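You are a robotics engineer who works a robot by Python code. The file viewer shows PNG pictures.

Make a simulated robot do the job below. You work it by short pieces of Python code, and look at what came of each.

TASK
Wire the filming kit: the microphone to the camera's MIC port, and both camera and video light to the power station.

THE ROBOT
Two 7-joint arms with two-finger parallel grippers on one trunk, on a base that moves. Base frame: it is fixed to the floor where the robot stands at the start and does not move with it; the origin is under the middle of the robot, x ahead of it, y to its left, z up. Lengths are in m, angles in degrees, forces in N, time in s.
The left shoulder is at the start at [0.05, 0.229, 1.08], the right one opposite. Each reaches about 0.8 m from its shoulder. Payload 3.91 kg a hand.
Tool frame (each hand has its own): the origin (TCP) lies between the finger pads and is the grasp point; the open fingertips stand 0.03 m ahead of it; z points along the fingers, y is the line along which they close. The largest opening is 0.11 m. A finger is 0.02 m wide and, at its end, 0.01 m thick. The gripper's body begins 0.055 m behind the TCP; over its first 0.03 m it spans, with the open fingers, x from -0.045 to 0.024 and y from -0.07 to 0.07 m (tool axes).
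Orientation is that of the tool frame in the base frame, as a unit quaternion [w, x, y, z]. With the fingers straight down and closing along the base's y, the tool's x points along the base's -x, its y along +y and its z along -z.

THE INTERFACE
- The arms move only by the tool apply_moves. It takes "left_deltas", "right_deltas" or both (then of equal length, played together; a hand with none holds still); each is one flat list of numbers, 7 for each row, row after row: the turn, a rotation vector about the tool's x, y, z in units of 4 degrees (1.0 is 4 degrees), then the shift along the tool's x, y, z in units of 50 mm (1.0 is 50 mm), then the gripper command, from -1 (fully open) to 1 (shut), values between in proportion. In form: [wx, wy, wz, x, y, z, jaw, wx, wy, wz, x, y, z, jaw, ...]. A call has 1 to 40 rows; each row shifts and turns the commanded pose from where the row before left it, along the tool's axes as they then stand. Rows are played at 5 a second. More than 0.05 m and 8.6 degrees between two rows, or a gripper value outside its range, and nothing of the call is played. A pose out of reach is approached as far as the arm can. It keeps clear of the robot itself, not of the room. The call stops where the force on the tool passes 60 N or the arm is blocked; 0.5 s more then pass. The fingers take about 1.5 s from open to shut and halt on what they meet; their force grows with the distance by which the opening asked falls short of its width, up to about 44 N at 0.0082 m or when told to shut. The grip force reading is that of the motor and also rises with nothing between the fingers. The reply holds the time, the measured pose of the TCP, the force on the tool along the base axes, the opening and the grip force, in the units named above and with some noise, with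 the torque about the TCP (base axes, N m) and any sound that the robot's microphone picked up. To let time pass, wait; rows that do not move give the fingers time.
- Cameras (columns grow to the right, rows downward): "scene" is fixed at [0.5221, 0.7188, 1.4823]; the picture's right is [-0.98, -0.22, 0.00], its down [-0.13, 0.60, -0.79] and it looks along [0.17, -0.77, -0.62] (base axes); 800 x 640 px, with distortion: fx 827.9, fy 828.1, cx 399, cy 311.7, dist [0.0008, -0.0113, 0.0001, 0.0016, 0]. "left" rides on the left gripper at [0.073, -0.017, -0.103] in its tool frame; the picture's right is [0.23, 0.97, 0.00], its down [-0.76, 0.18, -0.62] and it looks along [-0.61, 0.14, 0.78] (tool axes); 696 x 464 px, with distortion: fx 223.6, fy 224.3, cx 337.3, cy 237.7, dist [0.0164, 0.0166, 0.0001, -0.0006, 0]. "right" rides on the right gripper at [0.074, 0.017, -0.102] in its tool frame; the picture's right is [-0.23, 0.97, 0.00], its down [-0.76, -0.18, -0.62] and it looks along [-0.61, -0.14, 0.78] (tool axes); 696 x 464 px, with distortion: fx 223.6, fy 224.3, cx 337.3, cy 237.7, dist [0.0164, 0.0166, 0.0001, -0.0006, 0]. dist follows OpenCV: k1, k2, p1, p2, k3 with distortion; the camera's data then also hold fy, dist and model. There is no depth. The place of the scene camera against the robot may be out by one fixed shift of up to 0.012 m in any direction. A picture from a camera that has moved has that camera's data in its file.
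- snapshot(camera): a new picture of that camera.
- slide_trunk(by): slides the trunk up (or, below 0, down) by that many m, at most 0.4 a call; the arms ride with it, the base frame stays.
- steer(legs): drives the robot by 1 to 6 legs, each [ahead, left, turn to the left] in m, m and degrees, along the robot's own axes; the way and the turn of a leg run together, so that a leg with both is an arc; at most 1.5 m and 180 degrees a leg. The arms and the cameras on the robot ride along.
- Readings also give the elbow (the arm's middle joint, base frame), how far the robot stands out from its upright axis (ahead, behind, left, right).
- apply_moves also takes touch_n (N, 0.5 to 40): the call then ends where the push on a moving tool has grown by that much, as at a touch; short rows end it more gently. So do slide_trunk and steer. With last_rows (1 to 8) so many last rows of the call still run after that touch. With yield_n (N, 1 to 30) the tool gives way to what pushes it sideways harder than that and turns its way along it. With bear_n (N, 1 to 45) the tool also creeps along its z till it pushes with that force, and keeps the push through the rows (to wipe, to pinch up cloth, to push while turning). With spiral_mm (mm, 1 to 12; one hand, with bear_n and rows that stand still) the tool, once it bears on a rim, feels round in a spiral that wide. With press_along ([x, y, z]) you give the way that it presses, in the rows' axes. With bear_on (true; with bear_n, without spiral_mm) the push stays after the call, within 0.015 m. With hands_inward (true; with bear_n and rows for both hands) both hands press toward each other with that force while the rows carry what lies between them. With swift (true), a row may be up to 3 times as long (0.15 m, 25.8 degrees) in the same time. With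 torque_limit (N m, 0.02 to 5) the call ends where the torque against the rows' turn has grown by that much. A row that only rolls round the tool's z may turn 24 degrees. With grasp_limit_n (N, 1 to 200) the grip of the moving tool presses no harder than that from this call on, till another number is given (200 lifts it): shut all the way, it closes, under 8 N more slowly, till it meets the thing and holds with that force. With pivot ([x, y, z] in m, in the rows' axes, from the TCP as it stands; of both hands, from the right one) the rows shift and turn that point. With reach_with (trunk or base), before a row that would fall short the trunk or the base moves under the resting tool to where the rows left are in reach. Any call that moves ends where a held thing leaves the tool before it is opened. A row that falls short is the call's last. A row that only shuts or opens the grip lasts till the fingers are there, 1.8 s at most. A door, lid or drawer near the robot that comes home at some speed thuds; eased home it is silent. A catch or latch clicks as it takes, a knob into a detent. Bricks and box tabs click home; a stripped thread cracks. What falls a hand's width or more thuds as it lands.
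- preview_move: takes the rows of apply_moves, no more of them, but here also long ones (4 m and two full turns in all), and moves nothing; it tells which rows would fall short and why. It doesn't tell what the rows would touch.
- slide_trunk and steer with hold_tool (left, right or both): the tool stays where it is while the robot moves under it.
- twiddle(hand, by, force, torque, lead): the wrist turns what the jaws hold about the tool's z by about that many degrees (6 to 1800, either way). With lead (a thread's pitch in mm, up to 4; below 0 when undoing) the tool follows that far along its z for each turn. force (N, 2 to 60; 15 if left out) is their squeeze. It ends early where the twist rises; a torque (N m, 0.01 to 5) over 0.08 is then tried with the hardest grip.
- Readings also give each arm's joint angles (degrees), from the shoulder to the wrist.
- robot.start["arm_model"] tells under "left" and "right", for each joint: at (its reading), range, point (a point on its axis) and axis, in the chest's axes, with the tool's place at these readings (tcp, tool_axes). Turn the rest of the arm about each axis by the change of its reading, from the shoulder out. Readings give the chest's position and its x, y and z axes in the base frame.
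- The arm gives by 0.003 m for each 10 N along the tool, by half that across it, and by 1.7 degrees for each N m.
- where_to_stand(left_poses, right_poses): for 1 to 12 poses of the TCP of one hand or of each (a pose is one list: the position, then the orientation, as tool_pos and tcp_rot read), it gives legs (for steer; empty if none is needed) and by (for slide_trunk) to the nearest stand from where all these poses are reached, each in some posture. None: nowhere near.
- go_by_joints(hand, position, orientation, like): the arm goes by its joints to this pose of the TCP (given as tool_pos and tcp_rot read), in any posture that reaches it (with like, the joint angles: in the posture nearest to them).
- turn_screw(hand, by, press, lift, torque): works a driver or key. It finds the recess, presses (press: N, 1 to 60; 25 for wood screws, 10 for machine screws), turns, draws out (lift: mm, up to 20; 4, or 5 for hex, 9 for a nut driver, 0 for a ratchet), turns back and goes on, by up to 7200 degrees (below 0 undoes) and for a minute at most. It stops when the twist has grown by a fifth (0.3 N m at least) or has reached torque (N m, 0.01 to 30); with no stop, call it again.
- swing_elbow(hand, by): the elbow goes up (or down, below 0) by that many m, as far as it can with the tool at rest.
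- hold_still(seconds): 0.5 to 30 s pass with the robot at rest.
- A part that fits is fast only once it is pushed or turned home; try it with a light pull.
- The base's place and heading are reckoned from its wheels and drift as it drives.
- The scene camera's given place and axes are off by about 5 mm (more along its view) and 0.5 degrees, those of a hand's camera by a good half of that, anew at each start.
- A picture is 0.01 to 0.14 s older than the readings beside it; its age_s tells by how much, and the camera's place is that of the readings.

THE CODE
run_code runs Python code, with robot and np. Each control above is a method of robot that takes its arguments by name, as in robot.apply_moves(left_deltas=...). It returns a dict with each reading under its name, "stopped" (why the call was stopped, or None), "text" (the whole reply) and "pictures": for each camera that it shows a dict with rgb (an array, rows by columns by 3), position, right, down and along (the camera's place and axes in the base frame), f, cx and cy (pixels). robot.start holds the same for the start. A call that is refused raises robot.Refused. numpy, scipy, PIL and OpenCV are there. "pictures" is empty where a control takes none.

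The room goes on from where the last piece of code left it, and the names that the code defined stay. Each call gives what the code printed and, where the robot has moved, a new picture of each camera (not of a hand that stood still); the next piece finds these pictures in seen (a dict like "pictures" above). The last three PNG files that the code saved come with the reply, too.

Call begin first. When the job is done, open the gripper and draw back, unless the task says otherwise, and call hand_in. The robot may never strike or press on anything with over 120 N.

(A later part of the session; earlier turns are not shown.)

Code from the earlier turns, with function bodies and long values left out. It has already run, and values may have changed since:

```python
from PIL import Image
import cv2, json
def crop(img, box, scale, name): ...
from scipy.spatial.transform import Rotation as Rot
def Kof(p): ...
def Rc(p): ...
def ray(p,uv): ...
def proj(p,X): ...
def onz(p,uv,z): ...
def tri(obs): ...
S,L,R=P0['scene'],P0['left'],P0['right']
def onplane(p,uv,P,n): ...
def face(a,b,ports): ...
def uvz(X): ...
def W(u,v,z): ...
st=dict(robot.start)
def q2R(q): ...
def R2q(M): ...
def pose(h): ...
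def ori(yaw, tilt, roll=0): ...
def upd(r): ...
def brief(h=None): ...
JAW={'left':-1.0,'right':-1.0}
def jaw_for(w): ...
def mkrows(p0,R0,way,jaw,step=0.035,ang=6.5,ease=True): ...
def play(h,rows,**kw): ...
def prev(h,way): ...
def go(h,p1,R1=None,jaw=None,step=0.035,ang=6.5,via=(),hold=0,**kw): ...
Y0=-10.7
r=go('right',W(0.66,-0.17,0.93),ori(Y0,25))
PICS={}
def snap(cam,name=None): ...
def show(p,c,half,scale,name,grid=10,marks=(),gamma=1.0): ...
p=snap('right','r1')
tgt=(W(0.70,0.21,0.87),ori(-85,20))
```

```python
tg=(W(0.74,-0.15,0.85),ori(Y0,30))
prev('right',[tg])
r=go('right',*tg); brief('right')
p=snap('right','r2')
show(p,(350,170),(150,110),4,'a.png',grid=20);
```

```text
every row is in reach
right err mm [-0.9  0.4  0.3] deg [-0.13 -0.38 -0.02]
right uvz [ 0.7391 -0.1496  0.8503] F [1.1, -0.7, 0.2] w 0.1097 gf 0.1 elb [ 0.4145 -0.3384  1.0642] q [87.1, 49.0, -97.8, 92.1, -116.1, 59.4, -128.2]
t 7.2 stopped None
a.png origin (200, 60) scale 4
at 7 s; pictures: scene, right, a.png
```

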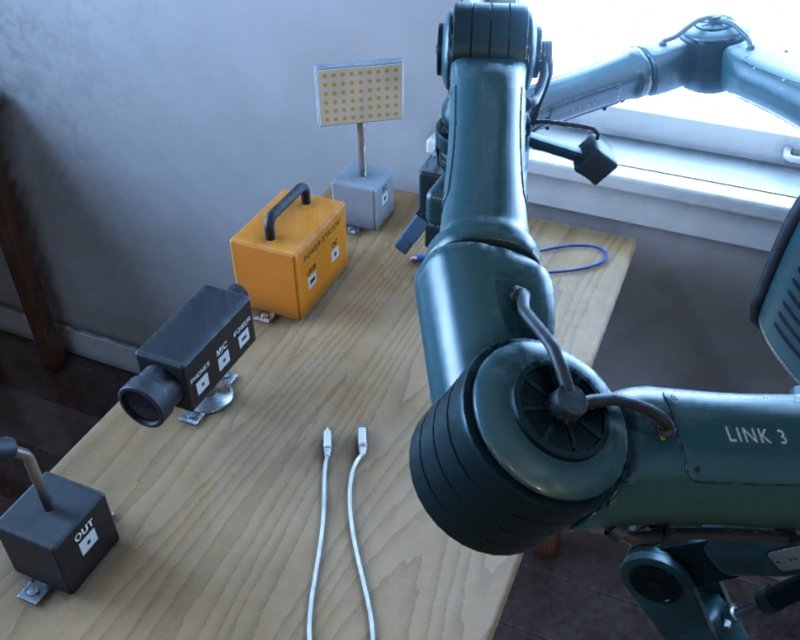

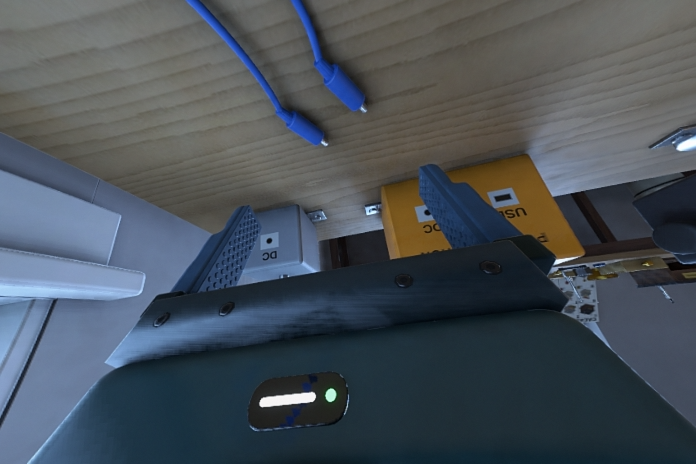

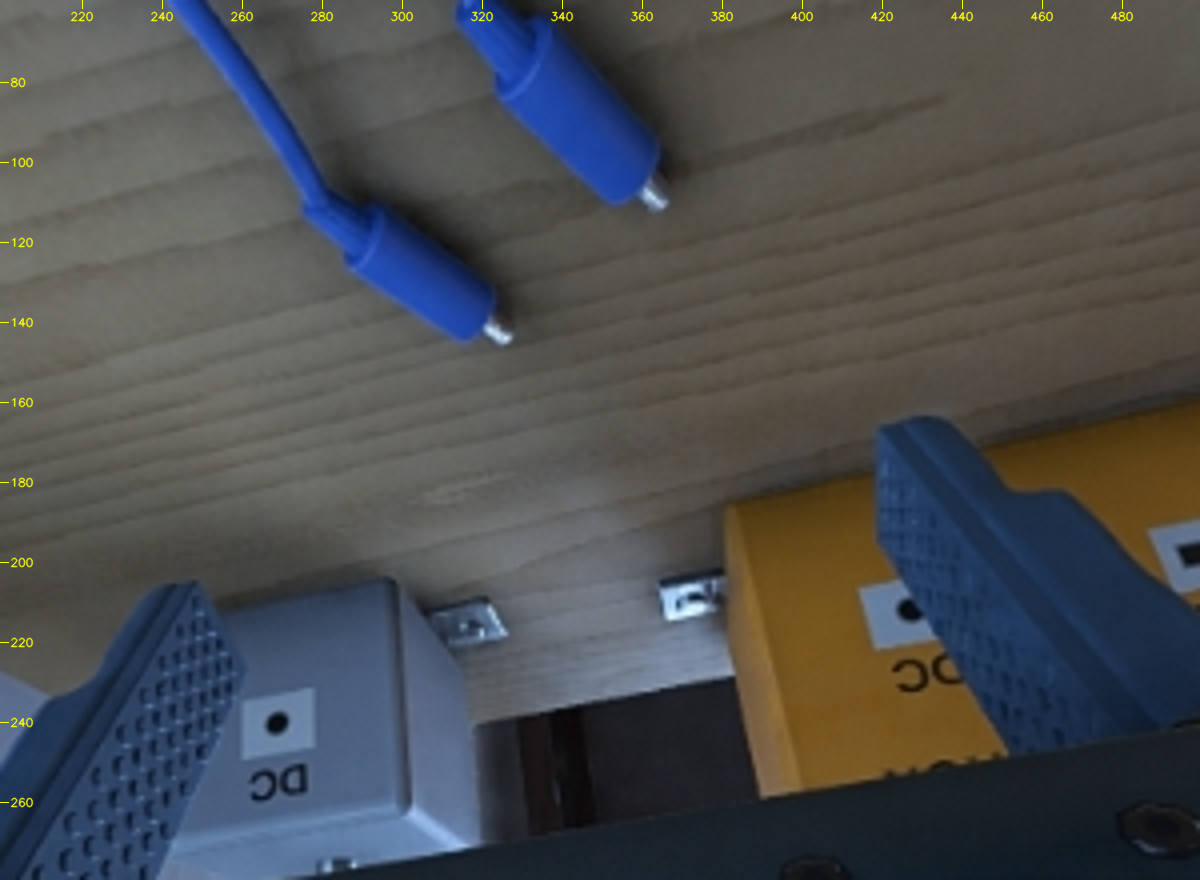

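```python
views=[('r3',W(0.78,-0.205,0.835),ori(Y0-8,30)),('r4',W(0.79,-0.07,0.835),ori(Y0,30)),('r5',W(0.76,0.0,0.84),ori(Y0,30)),('r6',W(0.76,0.06,0.885),ori(Y0+20,35))]
ims=[]
for n,a,b in views:
    prev('right',[(a,b)])
    r=go('right',a,b,hold=2); brief('right')
    if r['stopped']: break
    p=snap('right',n); ims.append(p['rgb'][:330])
Image.fromarray(np.vstack([np.hstack(ims[:2]),np.hstack(ims[2:])])).save('a.png')
```

```text
every row is in reach
right err mm [2.2 1.3 0.6] deg [-0.13  0.2   0.19]
right uvz [ 0.7822 -0.2037  0.8356] F [-0.8, 0.0, 0.7] w 0.1097 gf 0.1 elb [ 0.4278 -0.3234  1.0611] q [84.8, 45.8, -97.5, 76.4, -113.0, 56.4, -132.7]
t 8.3 stopped None
every row is in reach
right err mm [-0.5 -3.2 -1.2] deg [ 0.18 -0.04 -0.18]
right uvz [ 0.7895 -0.0732  0.8338] F [-0.5, 0.3, -0.9] w 0.1097 gf 0.0 elb [ 0.4713 -0.2637  1.0575] q [84.5, 32.0, -97.0, 76.0, -116.3, 59.1, -126.6]
t 9.6 stopped None
every row is in reach
right err mm [1.4 1.3 1.7] deg [ 0.06 -0.03  0.26]
right uvz [0.7614 0.0013 0.8417] F [-0.4, -0.2, -0.4] w 0.1097 gf 0.1 elb [ 0.4842 -0.2325  1.0592] q [85.3, 25.7, -97.3, 81.3, -120.1, 64.7, -115.7]
t 10.9 stopped None
every row is in reach
right err mm [ 1.4  0.1 -2.1] deg [-0.19  0.08 -0.34]
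right uvz [0.7614 0.0601 0.8829] F [-0.1, 0.2, -1.2] w 0.1097 gf 0.1 elb [ 0.488  -0.2244  1.0743] q [88.1, 23.9, -95.3, 83.2, -116.6, 58.1, -131.8]
t 12.1 stopped None
at 12 s; pictures: scene, right, a.png
```

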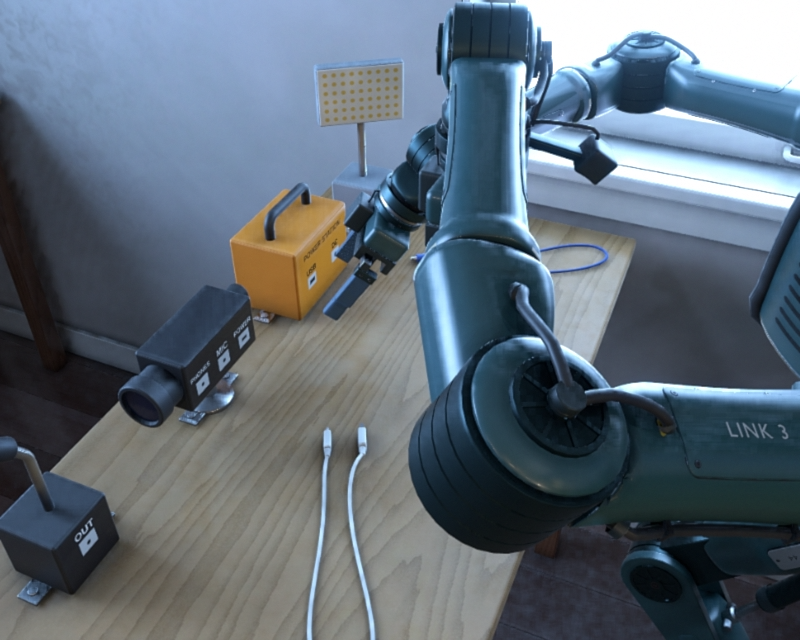

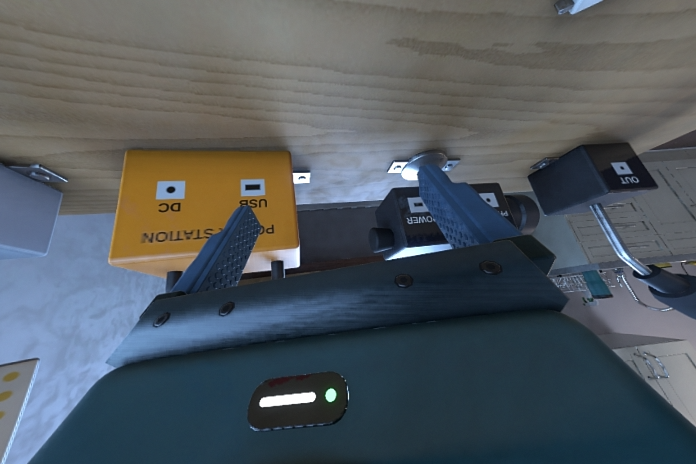

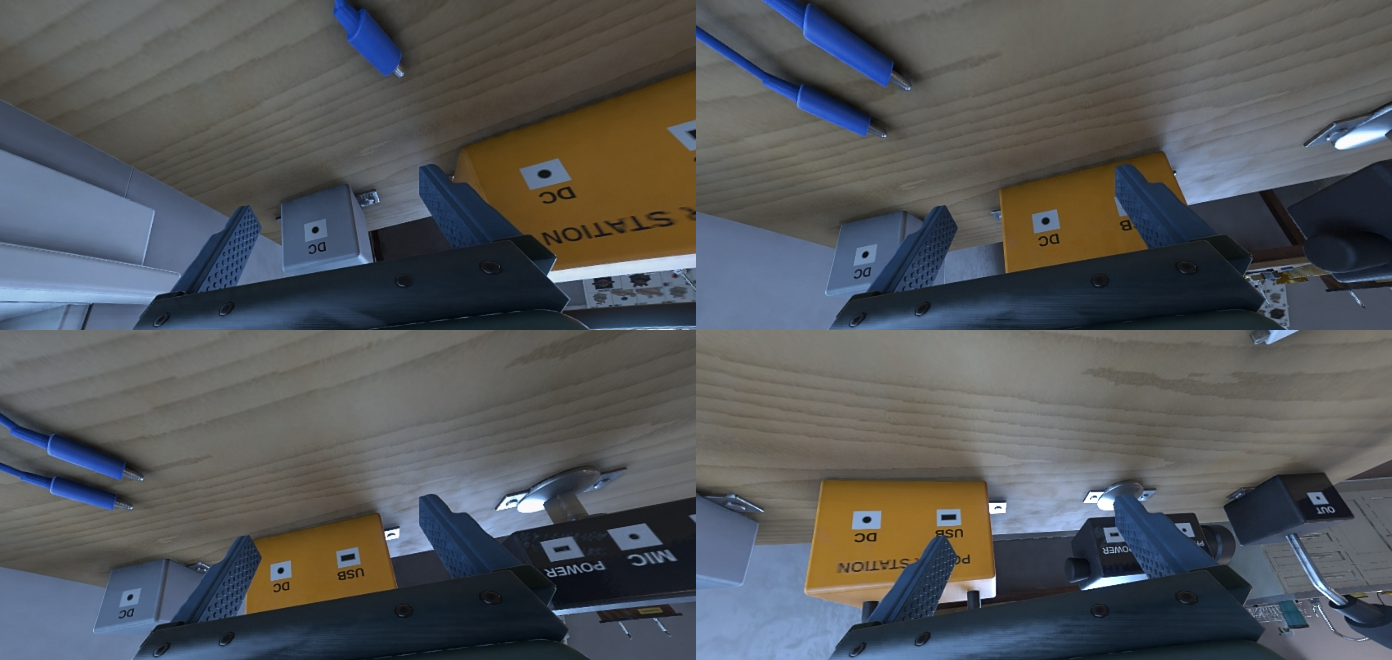

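```python
def blob(p,uv,rad=4,it=3):
    g=p['rgb'].astype(float).mean(2); c=np.array(uv,float)
    yy,xx=np.mgrid[:g.shape[0],:g.shape[1]]
    if np.isscalar(rad): rad=(rad,rad)
    for _ in range(it):
        m=((xx-c[0])/rad[0])**2+((yy-c[1])/rad[1])**2<=1
        vals=g[m]; hi=np.percentile(vals,85); lo=vals.min()
        w=np.clip((hi-(hi-lo)*0.25)-g,0,None)*m
        c=np.array([(w*xx).sum(),(w*yy).sum()])/w.sum()
    return c
OBS={}
def addobs(name,pic,uv,rad=None):
    c=blob(PICS[pic],uv,rad) if rad else np.array(uv,float)
    OBS.setdefault(name,{})[pic]=c
for name,lst in {'ldc':[('r1',(307,222),3.5),('r2',(269,240),5),('r3',(315,230),6),('r4',(169,254),5),('r5',(130,267),5)],
 'pdc':[('r1',(418,202),3.5),('r3',(544,174),9),('r4',(349,221),6),('r5',(280,240),5.5),('r6',(171,189),6)],
 'pusb':[('r2',(502,197),(10,6)),('r5',(348,227),(9,6)),('r6',(252,186),(10,6))],
 'cpow':[('r1',(635,177),(8,4)),('r5',(562,219),(11,6)),('r6',(418,205),(7,4))],
 'cmic':[('r5',(634,207),7),('r1',(688,166),4)],
 'mout':[('r6',(621,168),4)]}.items():
    for a in lst: addobs(name,*a)
    print(name,{k:np.round(v,1) for k,v in OBS[name].items()})
    if len(lst)>1:
        X,res=tri([(PICS[k],v) for k,v in OBS[name].items()]); print('   ',uvz(X),res)
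rs=[]
for i in range(6):
    r=upd(robot.hold_still(seconds=0.5)); rs.append(r['right_tool_pos']+r['right_tcp_rot']); 
print(np.array(rs))
print(np.array([snap('right')['position'] for i in range(5)]))
show(PICS['r6'],(230,190),(80,30),8,'a.png');
show(PICS['r5'],(600,215),(80,30),8,'b.png');
```

```text
ldc {'r1': array([306.4, 221.8]), 'r2': array([268.8, 240.3]), 'r3': array([314.9, 229.5]), 'r4': array([168.9, 254.2]), 'r5': array([129.6, 266.9])}
    [ 0.8438 -0.246   0.8011] [array([0.7, 0.1]), array([-0.5,  0.9]), array([-0.7,  0.1]), array([ 0.5, -0.7]), array([-0.3, -0.4])]
pdc {'r1': array([418.3, 200.4]), 'r3': array([544. , 173.5]), 'r4': array([349.2, 220.6]), 'r5': array([280.3, 240.2]), 'r6': array([170.4, 189.3])}
    [ 0.8451 -0.0715  0.8027] [array([0.5, 0.6]), array([-0.9,  1.4]), array([0.1, 0. ]), array([-0.4,  0. ]), array([-0.2, -2.1])]
pusb {'r2': array([502.4, 197.3]), 'r5': array([347.5, 227. ]), 'r6': array([252.2, 186.8])}
    [ 0.8439 -0.0009  0.8029] [array([-0.2,  1.6]), array([-0.3,  0.4]), array([ 0.5, -1.9])]
cpow {'r1': array([634.8, 175.7]), 'r5': array([561.3, 218.5]), 'r6': array([418.3, 204.1])}
    [0.8452 0.1706 0.83  ] [array([1.2, 0.8]), array([-2. ,  0.7]), array([ 0.5, -1.5])]
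cmic {'r5': array([633.5, 206.2]), 'r1': array([690. , 164.8])}
    [0.8447 0.2149 0.829 ] [array([-2.2, -0.3]), array([ 1.8, -0. ])]
mout {'r6': array([621.7, 167.5])}
[[ 0.7596 -0.0823  0.8831  0.299  -0.075   0.951   0.022 ]
 [ 0.7595 -0.0822  0.883   0.299  -0.075   0.951   0.022 ]
 [ 0.7595 -0.0823  0.883   0.299  -0.075   0.951   0.022 ]
 [ 0.7595 -0.0823  0.883   0.299  -0.075   0.951   0.022 ]
 [ 0.7595 -0.0823  0.883   0.299  -0.075   0.951   0.022 ]
 [ 0.7595 -0.0823  0.883   0.299  -0.075   0.951   0.022 ]]
[[ 0.6373 -0.0848  0.926 ]
 [ 0.6373 -0.0848  0.926 ]
 [ 0.6373 -0.0848  0.926 ]
 [ 0.6373 -0.0848  0.926 ]
 [ 0.6373 -0.0848  0.926 ]]
a.png origin (150, 160) scale 8
b.png origin (520, 185) scale 8
at 15 s; pictures: scene, a.png, b.png
```

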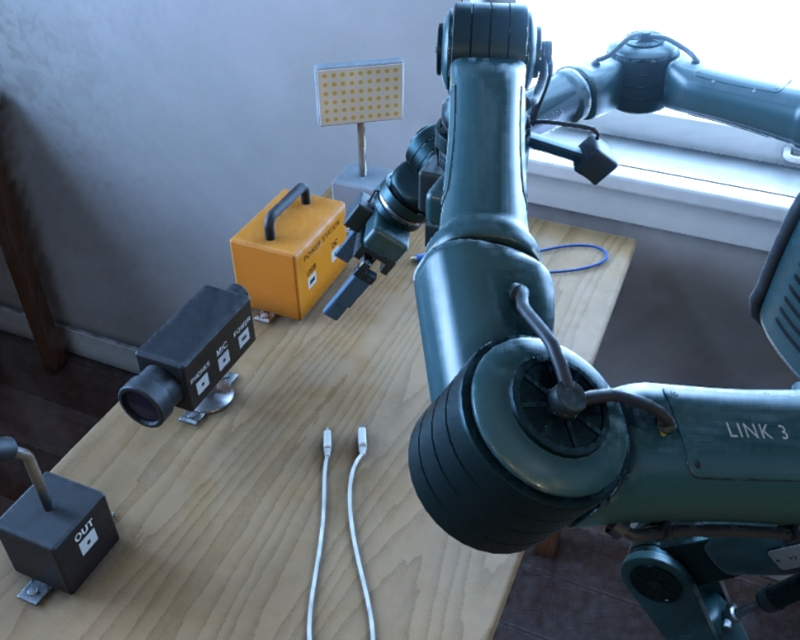

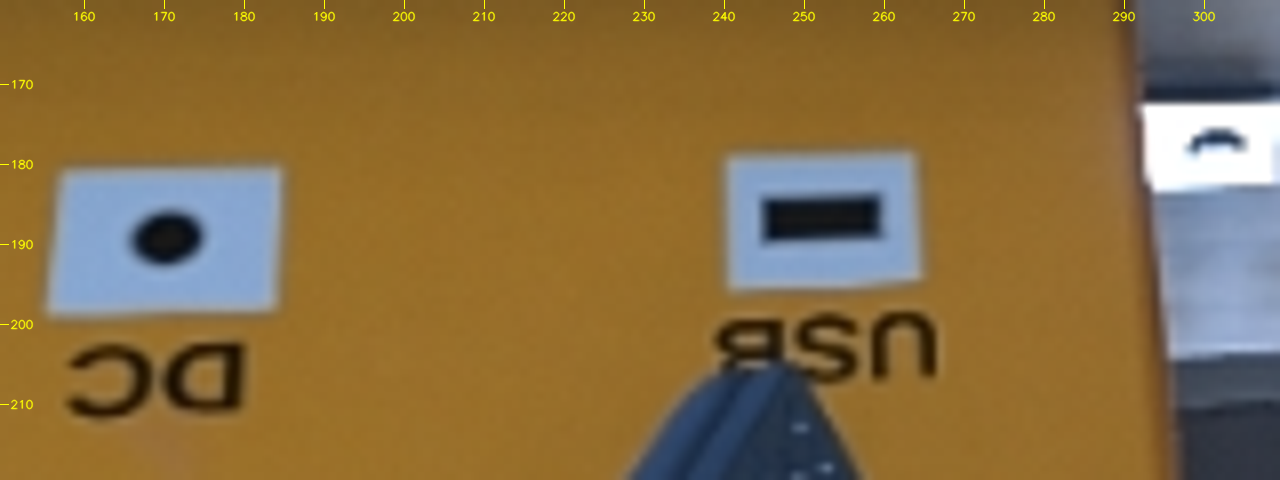

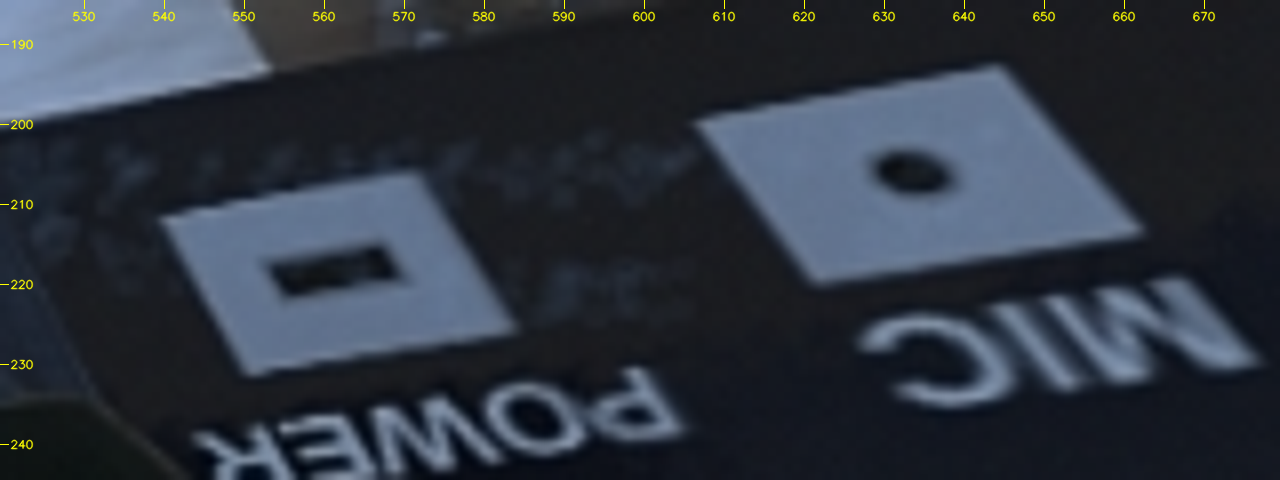

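```python
Rz180=np.diag([-1.,-1,1])
def oriB(yaw,tilt,roll=0): return ori(yaw,tilt,roll)@Rz180
P=W(0.66,-0.10,0.95)
way=[(W(0.68,-0.06,0.93),ori(Y0,15)),(P,ori(Y0-60,0)),(P,ori(Y0-120,0)),(P,oriB(Y0,10))]
prev('right',way)
r=go('right',*way[-1],via=way[:-1],hold=2); brief('right')
for i in range(3):
    r=go('right',*way[-1],hold=2)
p=snap('right','r7')
```

```text
every row is in reach
right err mm [-2.6 -0.3  0.3] deg [ 0.09 -0.15  0.34]
right uvz [ 0.6574 -0.1003  0.9503] F [-1.0, -0.2, -0.5] w 0.1097 gf 0.1 elb [ 0.4234 -0.3262  1.1214] q [98.8, 46.0, -92.7, 98.1, -91.3, 86.4, 51.8]
t 22.6 stopped None
right err mm [ 0.2 -0.6  1.3] deg [ 0.07  0.43 -0.13]
right err mm [ 1.5  0.2 -0.1] deg [ 0.02 -0.03 -0.12]
right err mm [-2.7 -0.  -0.9] deg [-0.27 -0.23  0.31]
at 25 s; pictures: scene, right
```

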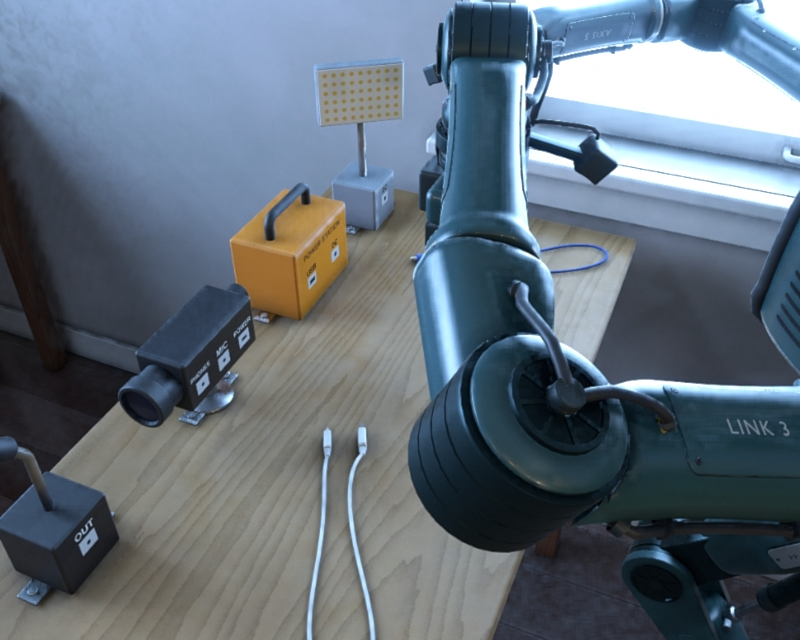

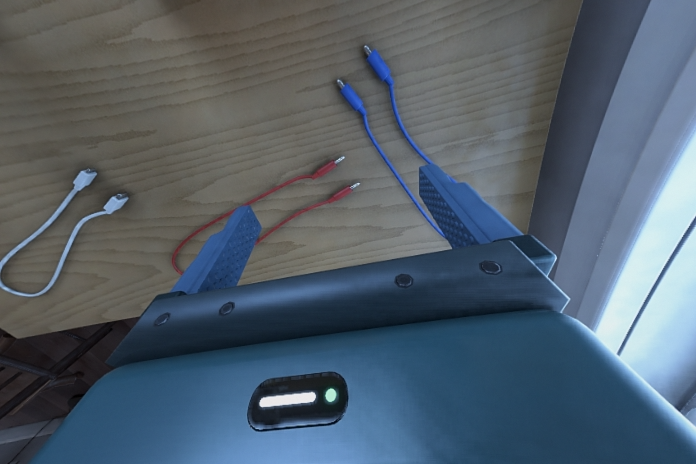

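```python
def pr(h,tag=''):
    p,M=pose(h); print(tag,'t',st['t'],np.round(uvz(p)*1000,1),st['robot x, y, heading'],st['chest position'],st[h+'_wrist_force'])
def rel(h,d,n=1,hold=0,rot=(0,0,0),**kw):
    # d: shift in u,v,z (m); rot: rotvec (deg) about U,V,Z
    p,M=pose(h); dd=M.T@W(*d)/0.05/n; w=M.T@W(*rot)/4/n
    rows=[[*map(float,w),*map(float,dd),JAW[h]]]*n+[[0,0,0,0,0,0,JAW[h]]]*hold
    return play(h,rows,**kw)
pr('right')
for i in range(3): upd(robot.hold_still(seconds=0.5)); pr('right','hold')
for i in range(2): rel('right',(0,0,0)); pr('right','zero')
for i in range(4): rel('right',(0.001,0,0),hold=2); pr('right','+1u')
for i in range(2): upd(robot.hold_still(seconds=0.5)); pr('right','hold')
for i in range(3): rel('right',(-0.001,0,0),hold=2); pr('right','-1u')
for i in range(3): rel('right',(0,0.001,0),hold=2); pr('right','+1v')
for i in range(3): rel('right',(0,0,-0.001),hold=2); pr('right','-1z')
```

```text
t 24.9 [ 657.3 -100.   949.1] [0.1702, 0.0826, -10.7] [0.1668, 0.0839, 1.0881] [0.0, -0.3, 0.0]
hold t 25.4 [ 657.5 -100.1  948.6] [0.1702, 0.0826, -10.7] [0.1669, 0.0838, 1.088] [0.7, 0.4, -0.1]
hold t 25.9 [ 657.5 -100.   948.6] [0.1702, 0.0826, -10.7] [0.1669, 0.0838, 1.088] [-0.3, 0.3, 0.1]
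hold t 26.4 [ 657.5 -100.   948.6] [0.1702, 0.0826, -10.7] [0.1669, 0.0838, 1.088] [0.6, -0.3, -0.2]
zero t 26.7 [ 657.5 -100.   948.6] [0.1702, 0.0826, -10.7] [0.1669, 0.0838, 1.088] [0.1, -0.4, -0.2]
zero t 27.0 [ 657.5 -100.   948.6] [0.1702, 0.0826, -10.7] [0.1669, 0.0838, 1.088] [-0.1, -0.8, -0.6]
+1u t 27.7 [ 659.3 -100.8  949.3] [0.1702, 0.0826, -10.7] [0.1669, 0.0838, 1.088] [-0.4, -0.1, 0.0]
+1u t 28.4 [661.2 -99.5 950.2] [0.1702, 0.0826, -10.7] [0.1669, 0.0838, 1.088] [0.5, 0.1, 0.8]
+1u t 29.1 [ 661.9 -100.   951. ] [0.1702, 0.0826, -10.7] [0.1669, 0.0838, 1.088] [-0.7, 0.1, 0.8]
+1u t 29.8 [ 663.4 -100.6  950.2] [0.1702, 0.0826, -10.7] [0.1669, 0.0838, 1.088] [-0.7, -0.9, 0.2]
hold t 30.3 [ 663.4 -100.5  950.1] [0.1702, 0.0826, -10.7] [0.1669, 0.0838, 1.088] [-0.1, 0.5, 0.5]
hold t 30.8 [ 663.4 -100.5  950.2] [0.1702, 0.0826, -10.7] [0.1669, 0.0838, 1.088] [0.2, 0.5, 0.9]
-1u t 31.5 [662.3 -99.8 948.7] [0.1702, 0.0826, -10.7] [0.1669, 0.0838, 1.088] [-0.9, 0.8, 0.2]
-1u t 32.2 [659.9 -99.2 949.4] [0.1702, 0.0826, -10.7] [0.1669, 0.0838, 1.088] [-1.1, 0.8, 0.3]
-1u t 32.9 [ 659.  -100.   949.8] [0.1702, 0.0826, -10.7] [0.167, 0.0838, 1.088] [0.5, -1.2, 0.0]
+1v t 33.6 [658.4 -98.5 949. ] [0.1702, 0.0826, -10.7] [0.1669, 0.0838, 1.088] [0.2, -0.1, 0.2]
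+1v t 34.3 [659.3 -97.9 948.5] [0.1702, 0.0826, -10.7] [0.1669, 0.0838, 1.088] [0.4, -0.3, 0.3]
+1v t 35.0 [660.5 -97.6 947.9] [0.1702, 0.0826, -10.7] [0.1669, 0.0838, 1.088] [0.5, 0.1, 0.5]
-1z t 35.7 [660.5 -97.6 948. ] [0.1702, 0.0826, -10.7] [0.1669, 0.0838, 1.088] [-0.3, 0.1, 0.5]
-1z t 36.4 [658.8 -96.9 946. ] [0.1702, 0.0826, -10.7] [0.1669, 0.0838, 1.088] [0.2, 0.2, -0.2]
-1z t 37.1 [658.8 -96.8 946.1] [0.1702, 0.0826, -10.7] [0.1669, 0.0838, 1.088] [0.1, -0.1, 1.0]
at 37 s; pictures: scene
```

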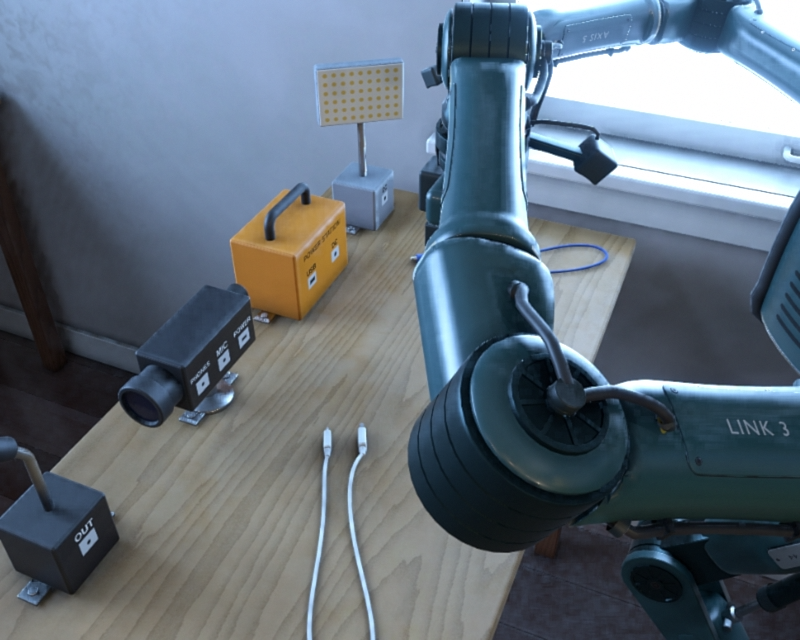

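```python
def gray(p): return cv2.cvtColor(p['rgb'],cv2.COLOR_RGB2GRAY)
p0=snap('right'); g0=gray(p0)
mask=np.zeros_like(g0); mask[10:160,40:520]=255; mask[160:290,10:170]=255
f0=cv2.goodFeaturesToTrack(g0,200,0.02,8,mask=mask)
X0=np.array([onz(p0,f[0],0.763) for f in f0])
cum=np.zeros(3)
print(len(f0))
for d in [(1,0,0),(1,0,0),(-1,0,0),(-1,0,0),(0,1,0),(0,-1,0),(0,0,1),(0,0,-1),(0.2,0,0),(-0.2,0,0)]:
    rel('right',np.array(d)*0.001,hold=3); cum+=d
    p1=snap('right'); f1,s,e=cv2.calcOpticalFlowPyrLK(g0,gray(p1),f0,None,winSize=(21,21),maxLevel=2)
    ok=s[:,0]==1
    _,rv,tv=cv2.solvePnP(X0[ok],f1[ok].astype(float),Kof(p1),p1['dist'],flags=cv2.SOLVEPNP_ITERATIVE)
    Rcw=cv2.Rodrigues(rv)[0]; C=-Rcw.T@tv[:,0]
    # TCP from picture
    tc=Rc(p0).T@(p0['tp']-p0['position']); T=C+Rcw.T@tc
    print('cmd',cum,'pic',np.round(uvz(T-p0['tp'])*1000,2),'read',np.round(uvz(p1['tp']-p0['tp'])*1000,2),'rot pic',np.round(np.degrees(Rot.from_matrix(Rcw.T@Rc(p0).T).as_rotvec()),2),'read',np.round(np.degrees(Rot.from_matrix(Rc(p1)@Rc(p0).T).as_rotvec()),2))
```

```text
44
cmd [1. 0. 0.] pic [ 1.32 -0.79 -0.85] read [ 1.95 -0.65  1.  ] rot pic [0.03 0.02 0.  ] read [-0.06 -0.1   0.07]
cmd [2. 0. 0.] pic [ 7.77 -0.96  0.07] read [ 3.08 -0.13  0.  ] rot pic [ 0.17  1.8  -0.34] read [-0.07  0.03  0.08]
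cmd [1. 0. 0.] pic [ 1.22 -0.58 -0.03] read [ 2.61 -1.44  1.7 ] rot pic [ 0.01 -0.02 -0.01] read [-0.02 -0.08 -0.08]
cmd [0. 0. 0.] pic [ 9.76 -1.34  0.99] read [ 0.6 -0.5  1. ] rot pic [ 0.31  2.96 -0.31] read [ 0.01 -0.05  0.  ]
cmd [0. 1. 0.] pic [-3.    0.45 -0.19] read [0.22 0.45 0.4 ] rot pic [-0.11 -0.83  0.01] read [ 0.   -0.01  0.09]
cmd [0. 0. 0.] pic [14.93  0.26  1.98] read [ 1.42 -1.56 -0.2 ] rot pic [ 0.21  4.62 -0.31] read [ 0.06 -0.03 -0.02]
cmd [0. 0. 1.] pic [-1.7  -0.77  0.06] read [ 1.39 -1.98  1.8 ] rot pic [-0.03 -0.58  0.01] read [-0.08 -0.1  -0.03]
cmd [0. 0. 0.] pic [ 9.35 -0.54  2.5 ] read [-0.26 -0.76  0.8 ] rot pic [ 0.06  3.23 -0.29] read [-0.1   0.04  0.09]
cmd [0.2 0.  0. ] pic [26.46 10.46 21.15] read [ 1.09 -0.91  0.  ] rot pic [-1.88 10.5  -1.95] read [-0.04 -0.    0.04]
cmd [0. 0. 0.] pic [14.09 -0.42  0.83] read [ 0.97 -0.83  0.1 ] rot pic [ 0.34  4.08 -0.18] read [-0.04 -0.    0.05]
at 46 s; pictures: scene
```

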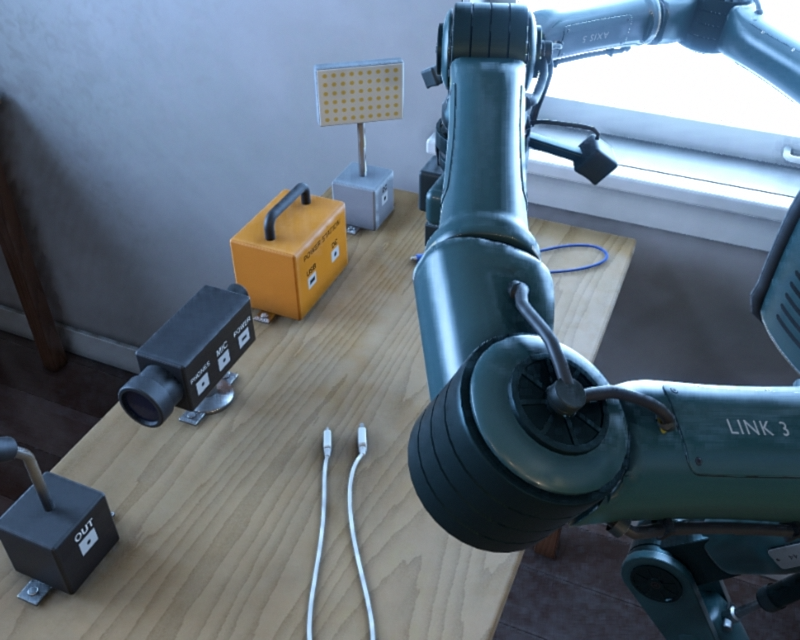

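```python
p0=snap('right'); g0=gray(p0)
mask=np.zeros_like(g0); mask[35:115,325:400]=255; mask[145:205,305:370]=255; mask[160:220,65:140]=255
f0=cv2.goodFeaturesToTrack(g0,12,0.1,8,mask=mask); print(f0[:,0])
X0=np.array([onz(p0,f[0],0.768) for f in f0])
cum=np.zeros(3)
for d in [(1,0,0),(1,0,0),(-1,0,0),(-1,0,0),(0,1,0),(0,-1,0),(0.3,0,0),(-0.3,0,0)]:
    rel('right',np.array(d)*0.001,hold=3); cum+=d
    p1=snap('right'); f1,s,e=cv2.calcOpticalFlowPyrLK(g0,gray(p1),f0,None,winSize=(15,15),maxLevel=1)
    X1=np.array([onz(p0,f[0],0.768) for f in f1])
    print('cmd',cum,'pic',np.round(uvz(np.median(X0-X1,0))*1000,2),'read',np.round(uvz(p1['tp']-p0['tp'])*1000,2),'cam',np.round(uvz(p1['position']-p0['position'])*1000,2))
```

```text
[[346. 158.]
 [361. 184.]
 [105. 209.]
 [ 96. 175.]
 [337. 162.]
 [353. 188.]
 [ 74. 184.]
 [128. 200.]
 [340.  80.]
 [116. 198.]
 [367.  46.]
 [ 82. 173.]]
cmd [1. 0. 0.] pic [0.94 0.23 0.  ] read [1.09 1.22 0.9 ] cam [1.37 1.89 0.2 ]
cmd [2. 0. 0.] pic [ 2.23 -0.13  0.  ] read [ 2.67 -0.11  0.9 ] cam [3.06 0.48 0.1 ]
cmd [1. 0. 0.] pic [0.97 0.34 0.  ] read [ 0.09 -0.49  0.9 ] cam [1.28 0.24 0.7 ]
cmd [0. 0. 0.] pic [0.63 1.04 0.  ] read [1.09 1.22 1.6 ] cam [0.62 2.66 0.  ]
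cmd [0. 1. 0.] pic [0.12 2.11 0.  ] read [1.07 2.44 0.8 ] cam [0.46 2.43 0.  ]
cmd [0. 0. 0.] pic [0.79 0.88 0.  ] read [0.69 0.64 0.6 ] cam [0.47 1.31 0.9 ]
cmd [0.3 0.  0. ] pic [0.78 0.83 0.  ] read [0.69 0.64 0.7 ] cam [0.35 1.39 0.9 ]
cmd [0. 0. 0.] pic [-0.19  0.6   0.  ] read [-1.08  0.31  1.2 ] cam [-0.1  -0.53  0.6 ]
at 53 s; pictures: scene
```

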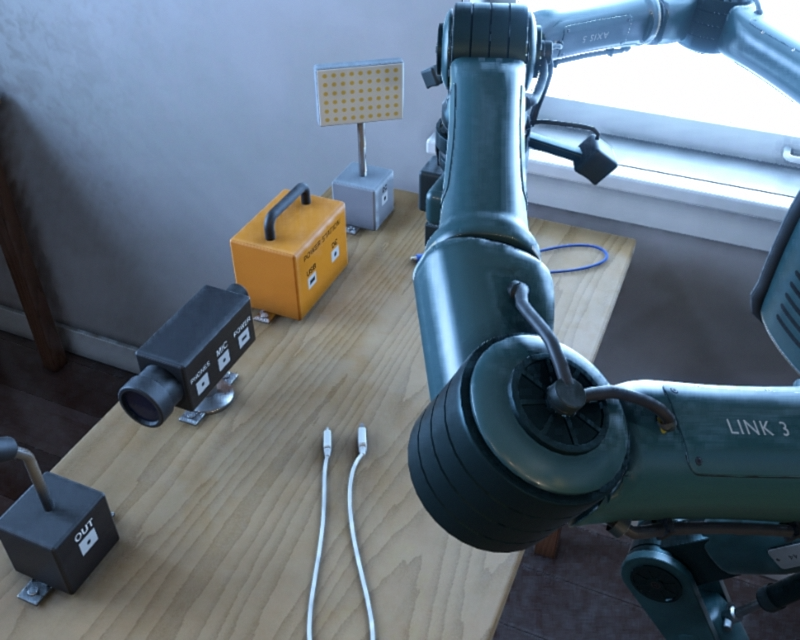

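```python
CMD={h:pose(h) for h in ('left','right')}
def play(h,rows,trust=0.3,**kw):
    r=None
    for i in range(0,len(rows),40):
        part=rows[i:i+40]
        r=upd(robot.apply_moves(**{h+'_deltas':[x for row in part for x in row]},**kw))
        p,M=CMD[h]
        for row in part:
            p=p+M@np.array(row[3:6])*0.05; M=M@Rot.from_rotvec(np.radians(np.array(row[:3])*4)).as_matrix()
        CMD[h]=(p,M)
        if r['stopped']: print('STOPPED',r['stopped']); break
    pm,Mm=pose(h); p,M=CMD[h]
    if r['stopped'] or 'bear_n' in kw or 'yield_n' in kw or np.linalg.norm(pm-p)>0.008: 
        if not r['stopped'] and 'bear_n' not in kw: print('resync',np.round(uvz(pm-p)*1000,1))
        CMD[h]=(pm,Mm)
    else:
        CMD[h]=(p+trust*(pm-p),Rot.from_rotvec(trust*Rot.from_matrix(Mm@M.T).as_rotvec()).as_matrix()@M)
    return r
def go(h,p1,R1=None,jaw=None,step=0.035,ang=6.5,via=(),hold=2,quiet=False,**kw):
    p,M=CMD[h]
    if R1 is None: R1=M
    if jaw is not None: JAW[h]=jaw
    rows=mkrows(p,M,list(via)+[(np.array(p1,float),R1)],JAW[h],step,ang)+[[0,0,0,0,0,0,JAW[h]]]*hold
    r=play(h,rows,**kw)
    p,M=pose(h)
    if not quiet: print(h,'err mm',np.round(uvz(p-p1)*1000,1),'deg',np.round(np.degrees(Rot.from_matrix(M@R1.T).as_rotvec()),2),'F',np.round(uvz(np.array(st[h+'_wrist_force'])),1))
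    return r
def rel(h,d,n=1,hold=0,rot=(0,0,0),**kw):
    p,M=CMD[h]; dd=M.T@W(*d)/0.05/n; w=M.T@W(*rot)/4/n
    rows=[[*map(float,w),*map(float,dd),JAW[h]]]*n+[[0,0,0,0,0,0,JAW[h]]]*hold
    return play(h,rows,**kw)
tg=(W(0.66,0.30,0.90),ori(Y0,30))
prev('left',[tg]); r=go('left',*tg); brief('left'); p=snap('left','l1')
```

```text
every row is in reach
left err mm [-0.7 -0.7 -0.6] deg [ 0.05  0.08 -0.1 ] F [-0.5  0.1  0.4]
left uvz [0.6593 0.2993 0.8994] F [-0.5, 0.2, 0.4] w 0.11 gf 0.1 elb [0.4178 0.5615 1.0931] q [94.1, 48.6, -97.6, 113.3, -117.3, 73.1, -109.9]
t 55.2 stopped None
at 55 s; pictures: scene, left
```

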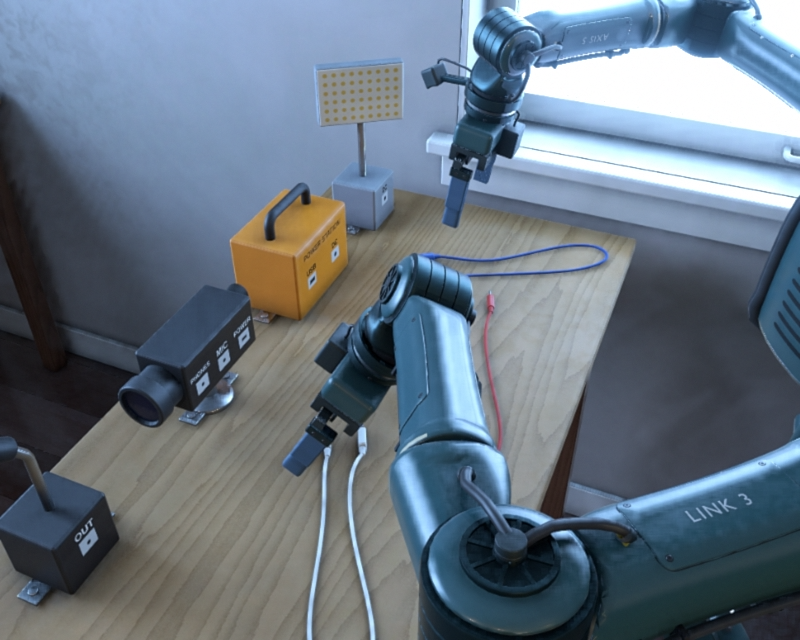

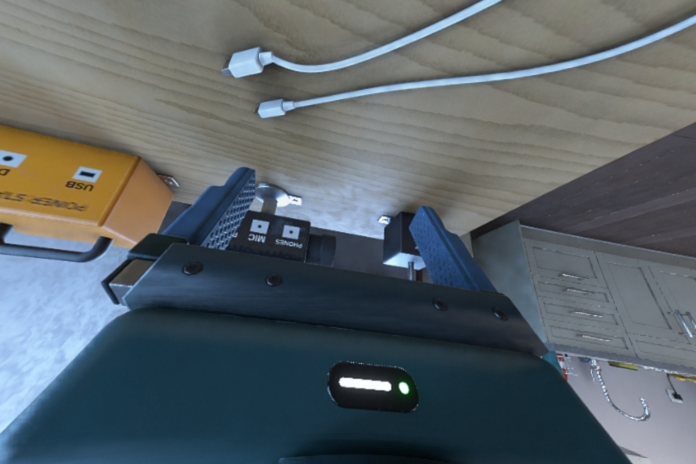

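```python
for obs in [[(R,(596,332)),(PICS['r6'],(636,266))],[(R,(632,345)),(PICS['r6'],(672,288))],[(R,(612,340)),(S,(12,448))]]:
    X,res=tri(obs); print(uvz(X),res)
for z in (0.92,0.95,0.98): print(uvz(onz(R,(680,364),z)))
show(PICS['r6'],(610,230),(86,110),5,'a.png',grid=20);
```

```text
[0.8753 0.457  0.9205] [array([-0.1,  0.1]), array([ 0.3, -0.2])]
[0.882  0.5047 0.9486] [array([-0.8,  1.6]), array([ 4.4, -2.1])]
[0.8865 0.4816 0.9374] [array([0.1, 1.9]), array([2.6, 4.2])]
[1.0195 0.7272 0.92  ]
[0.9502 0.6411 0.95  ]
[0.8809 0.555  0.98  ]
a.png origin (524, 120) scale 5
at 55 s; pictures: a.png
```

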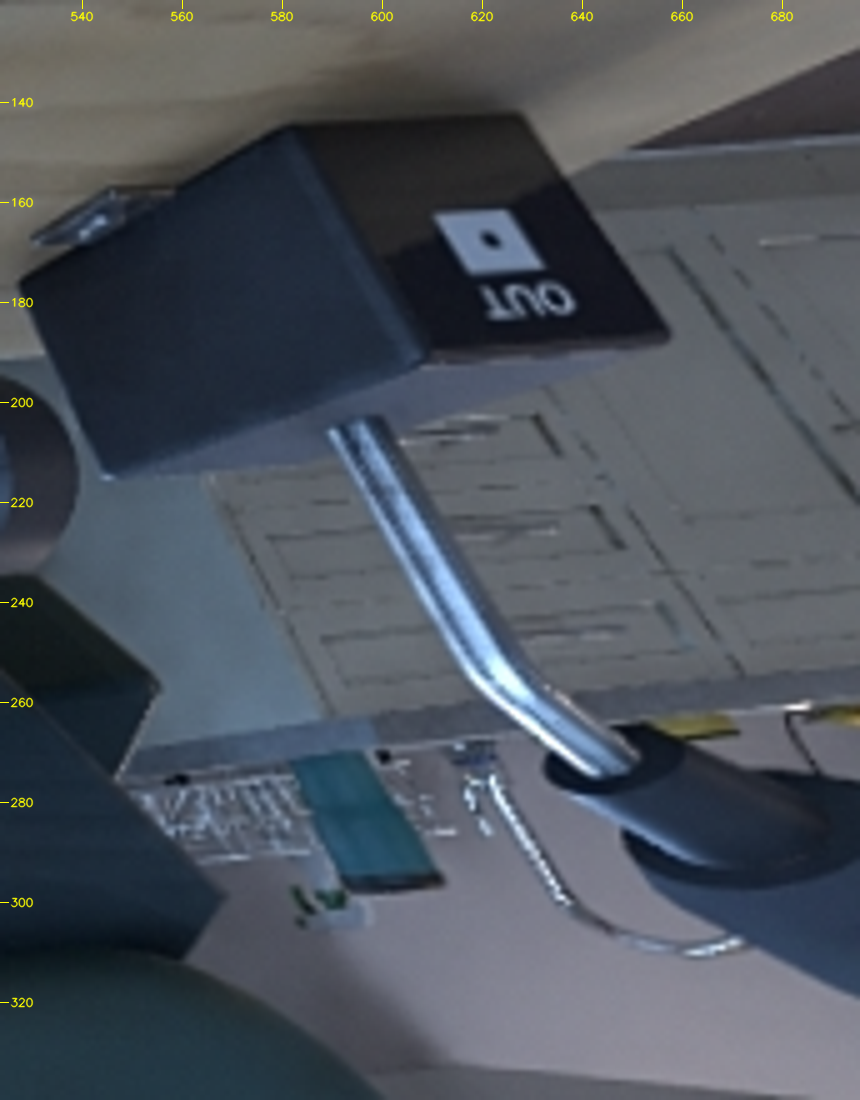

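```python
views=[('l2',W(0.77,0.44,0.84),ori(Y0,30)),('l3',W(0.76,0.36,0.86),ori(Y0+15,30)),('l4',W(0.77,0.215,0.86),ori(Y0,30)),('l5',W(0.75,0.12,0.85),ori(Y0-10,35))]
ims=[]
for n,a,b in views:
    prev('left',[(a,b)])
    r=go('left',a,b,hold=3); brief('left')
    if r['stopped']: break
    p=snap('left',n); ims.append(p['rgb'][:330])
Image.fromarray(np.vstack([np.hstack(ims[:2]),np.hstack(ims[2:])])).save('a.png')
```

```text
every row is in reach
left err mm [-0.8  0.8  1.7] deg [-0.06  0.09 -0.13] F [ 0.3  0.6 -0.2]
left uvz [0.7692 0.4408 0.8417] F [0.4, 0.5, -0.2] w 0.11 gf 0.0 elb [0.4097 0.5692 1.0616] q [86.2, 50.9, -97.5, 80.5, -108.4, 54.3, -142.9]
t 57.8 stopped None
every row is in reach
left err mm [-0.2 -1.7 -0.5] deg [ 0.12 -0.04  0.12] F [0.4 0.6 1.4]
left uvz [0.7598 0.3583 0.8595] F [0.5, 0.5, 1.4] w 0.11 gf 0.1 elb [0.4462 0.5298 1.069 ] q [88.5, 41.0, -97.7, 86.0, -118.5, 68.0, -112.0]
t 59.1 stopped None
every row is in reach
left err mm [ 0.1 -1.7  0. ] deg [-0.15  0.1   0.2 ] F [-0.5 -0.4  0.2]
left uvz [0.7701 0.2133 0.86  ] F [-0.6, -0.3, 0.2] w 0.11 gf 0.0 elb [0.4898 0.4475 1.0643] q [87.6, 23.7, -96.4, 78.9, -117.3, 66.6, -117.0]
t 60.8 stopped None
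every row is in reach
left err mm [-2.3 -0.2 -0.5] deg [ 0.14 -0.16 -0.14] F [0.3 0.1 0.1]
left uvz [0.7477 0.1198 0.8495] F [0.3, 0.0, 0.1] w 0.11 gf 0.1 elb [0.5028 0.4021 1.0574] q [86.1, 14.8, -98.1, 80.3, -124.6, 63.2, -113.6]
t 62.3 stopped None
at 62 s; pictures: scene, left, a.png
```

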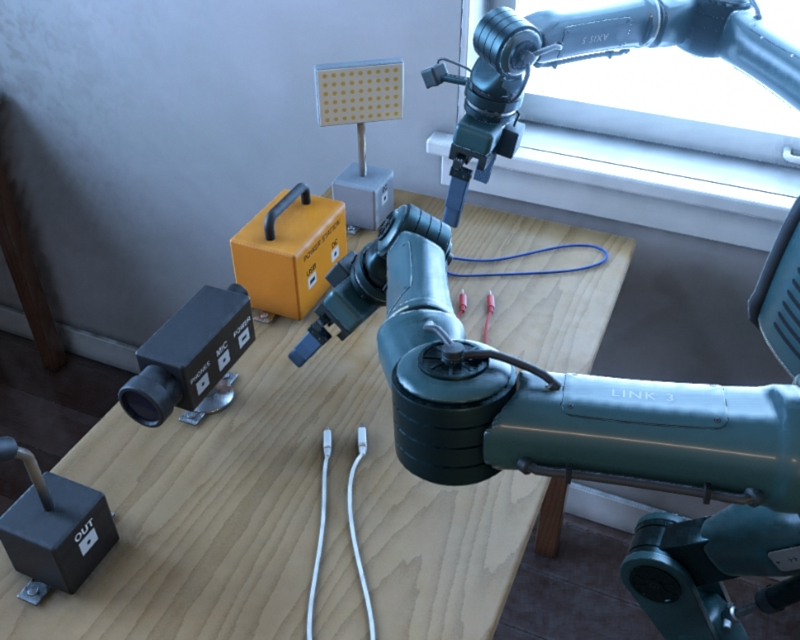

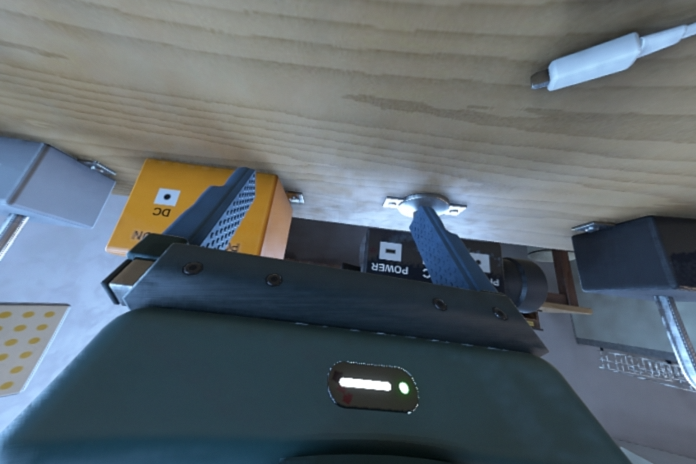

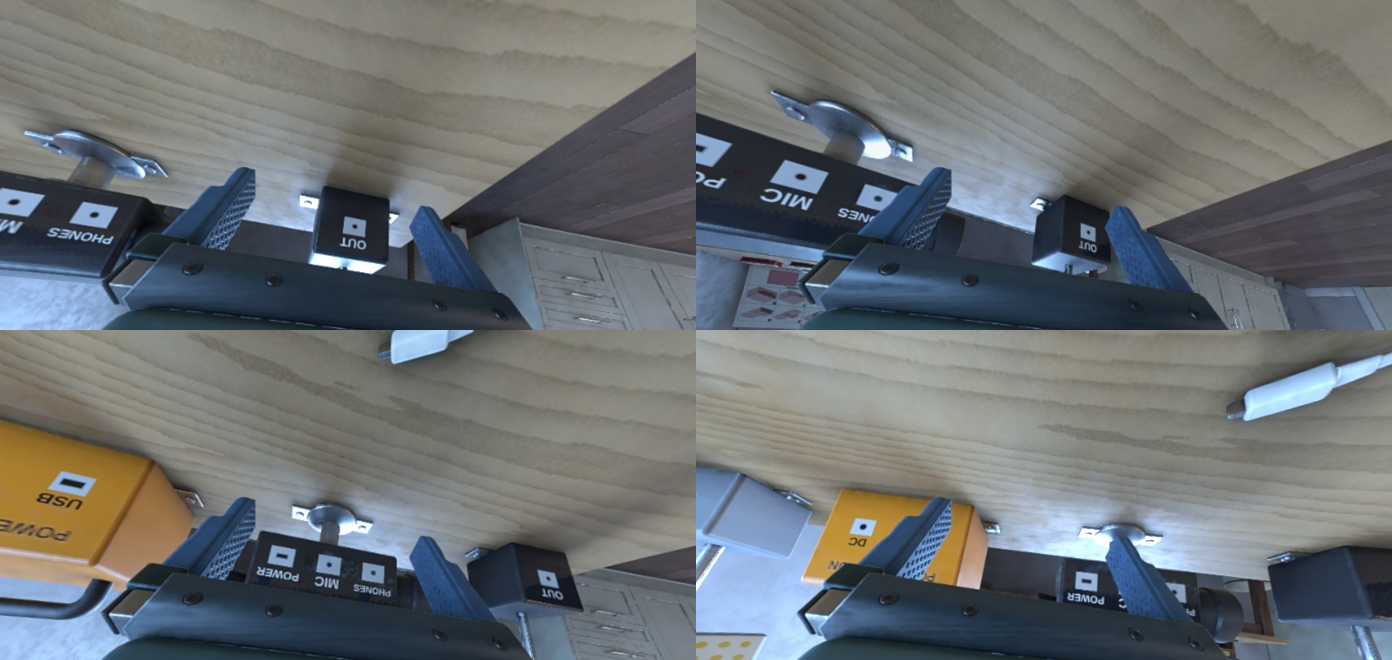

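```python
P=W(0.66,0.28,0.94)
way=[(W(0.68,0.2,0.92),ori(Y0,15)),(P,ori(Y0+60,0)),(P,ori(Y0+120,0)),(P,oriB(Y0,10))]
prev('left',way)
r=go('left',*way[-1],via=way[:-1]); brief('left'); snap('left','l6')
views=[('l7',W(0.76,0.22,0.86),oriB(Y0,45)),('l8',W(0.77,0.42,0.84),oriB(Y0,45))]
ims=[]
for n,a,b in views:
    prev('left',[(a,b)])
    r=go('left',a,b,hold=3); brief('left')
    if r['stopped']: break
    p=snap('left',n); ims.append(p['rgb'][:330])
views=[('r8',W(0.76,-0.04,0.84),oriB(Y0,45)),('r9',W(0.77,-0.18,0.84),oriB(Y0-5,45))]
for n,a,b in views:
    prev('right',[(a,b)])
    r=go('right',a,b,hold=3); brief('right')
    if r['stopped']: break
    p=snap('right',n); ims.append(p['rgb'][:330])
Image.fromarray(np.vstack([np.hstack(ims[:2]),np.hstack(ims[2:])])).save('a.png')
```

```text
every row is in reach
left err mm [-0.6 -0.3 -1.1] deg [-0.1   0.1   0.09] F [0.1 0.3 0.2]
left uvz [0.6594 0.2797 0.9389] F [0.2, 0.3, 0.2] w 0.11 gf 0.0 elb [0.4516 0.5206 1.1095] q [97.5, 39.2, -90.7, 96.5, -92.2, 87.9, 57.6]
t 69.5 stopped None
every row is in reach
left err mm [-1.6 -0.9 -1.3] deg [ 0.27  0.09 -0.13] F [0.4 0.6 1.2]
left uvz [0.7584 0.2191 0.8587] F [0.5, 0.5, 1.2] w 0.11 gf 0.0 elb [0.4766 0.4738 1.0522] q [85.7, 29.3, -98.5, 92.5, -139.0, 64.5, 78.5]
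t 71.4 stopped None
every row is in reach
left err mm [0.6 2.6 0.6] deg [ 0.27  0.09 -0.13] F [-1.  -0.5  0.4]
left uvz [0.7706 0.4226 0.8406] F [-1.1, -0.3, 0.4] w 0.11 gf 0.1 elb [0.3939 0.581  1.0564] q [84.8, 54.2, -101.0, 91.0, -132.2, 43.7, 58.6]
t 73.3 stopped None
every row is in reach
right err mm [1.4 1.6 0.2] deg [ 0.3  -0.28  0.03] F [0.7 0.3 0.3]
right uvz [ 0.7614 -0.0384  0.8402] F [0.8, 0.2, 0.3] w 0.1097 gf 0.0 elb [ 0.4617 -0.2795  1.0441] q [83.8, 35.3, -99.9, 93.2, -141.0, 58.5, 77.0]
t 75.2 stopped None
every row is in reach
right err mm [-0.2  1.3 -0.4] deg [ 0.21 -0.03 -0.14] F [-0.2 -0.2  0.2]
right uvz [ 0.7698 -0.1787  0.8396] F [-0.2, -0.2, 0.2] w 0.1097 gf 0.1 elb [ 0.4065 -0.3423  1.0578] q [84.1, 50.7, -100.8, 91.5, -137.2, 49.0, 68.5]
t 77.1 stopped None
at 77 s; pictures: scene, right, left, a.png
```

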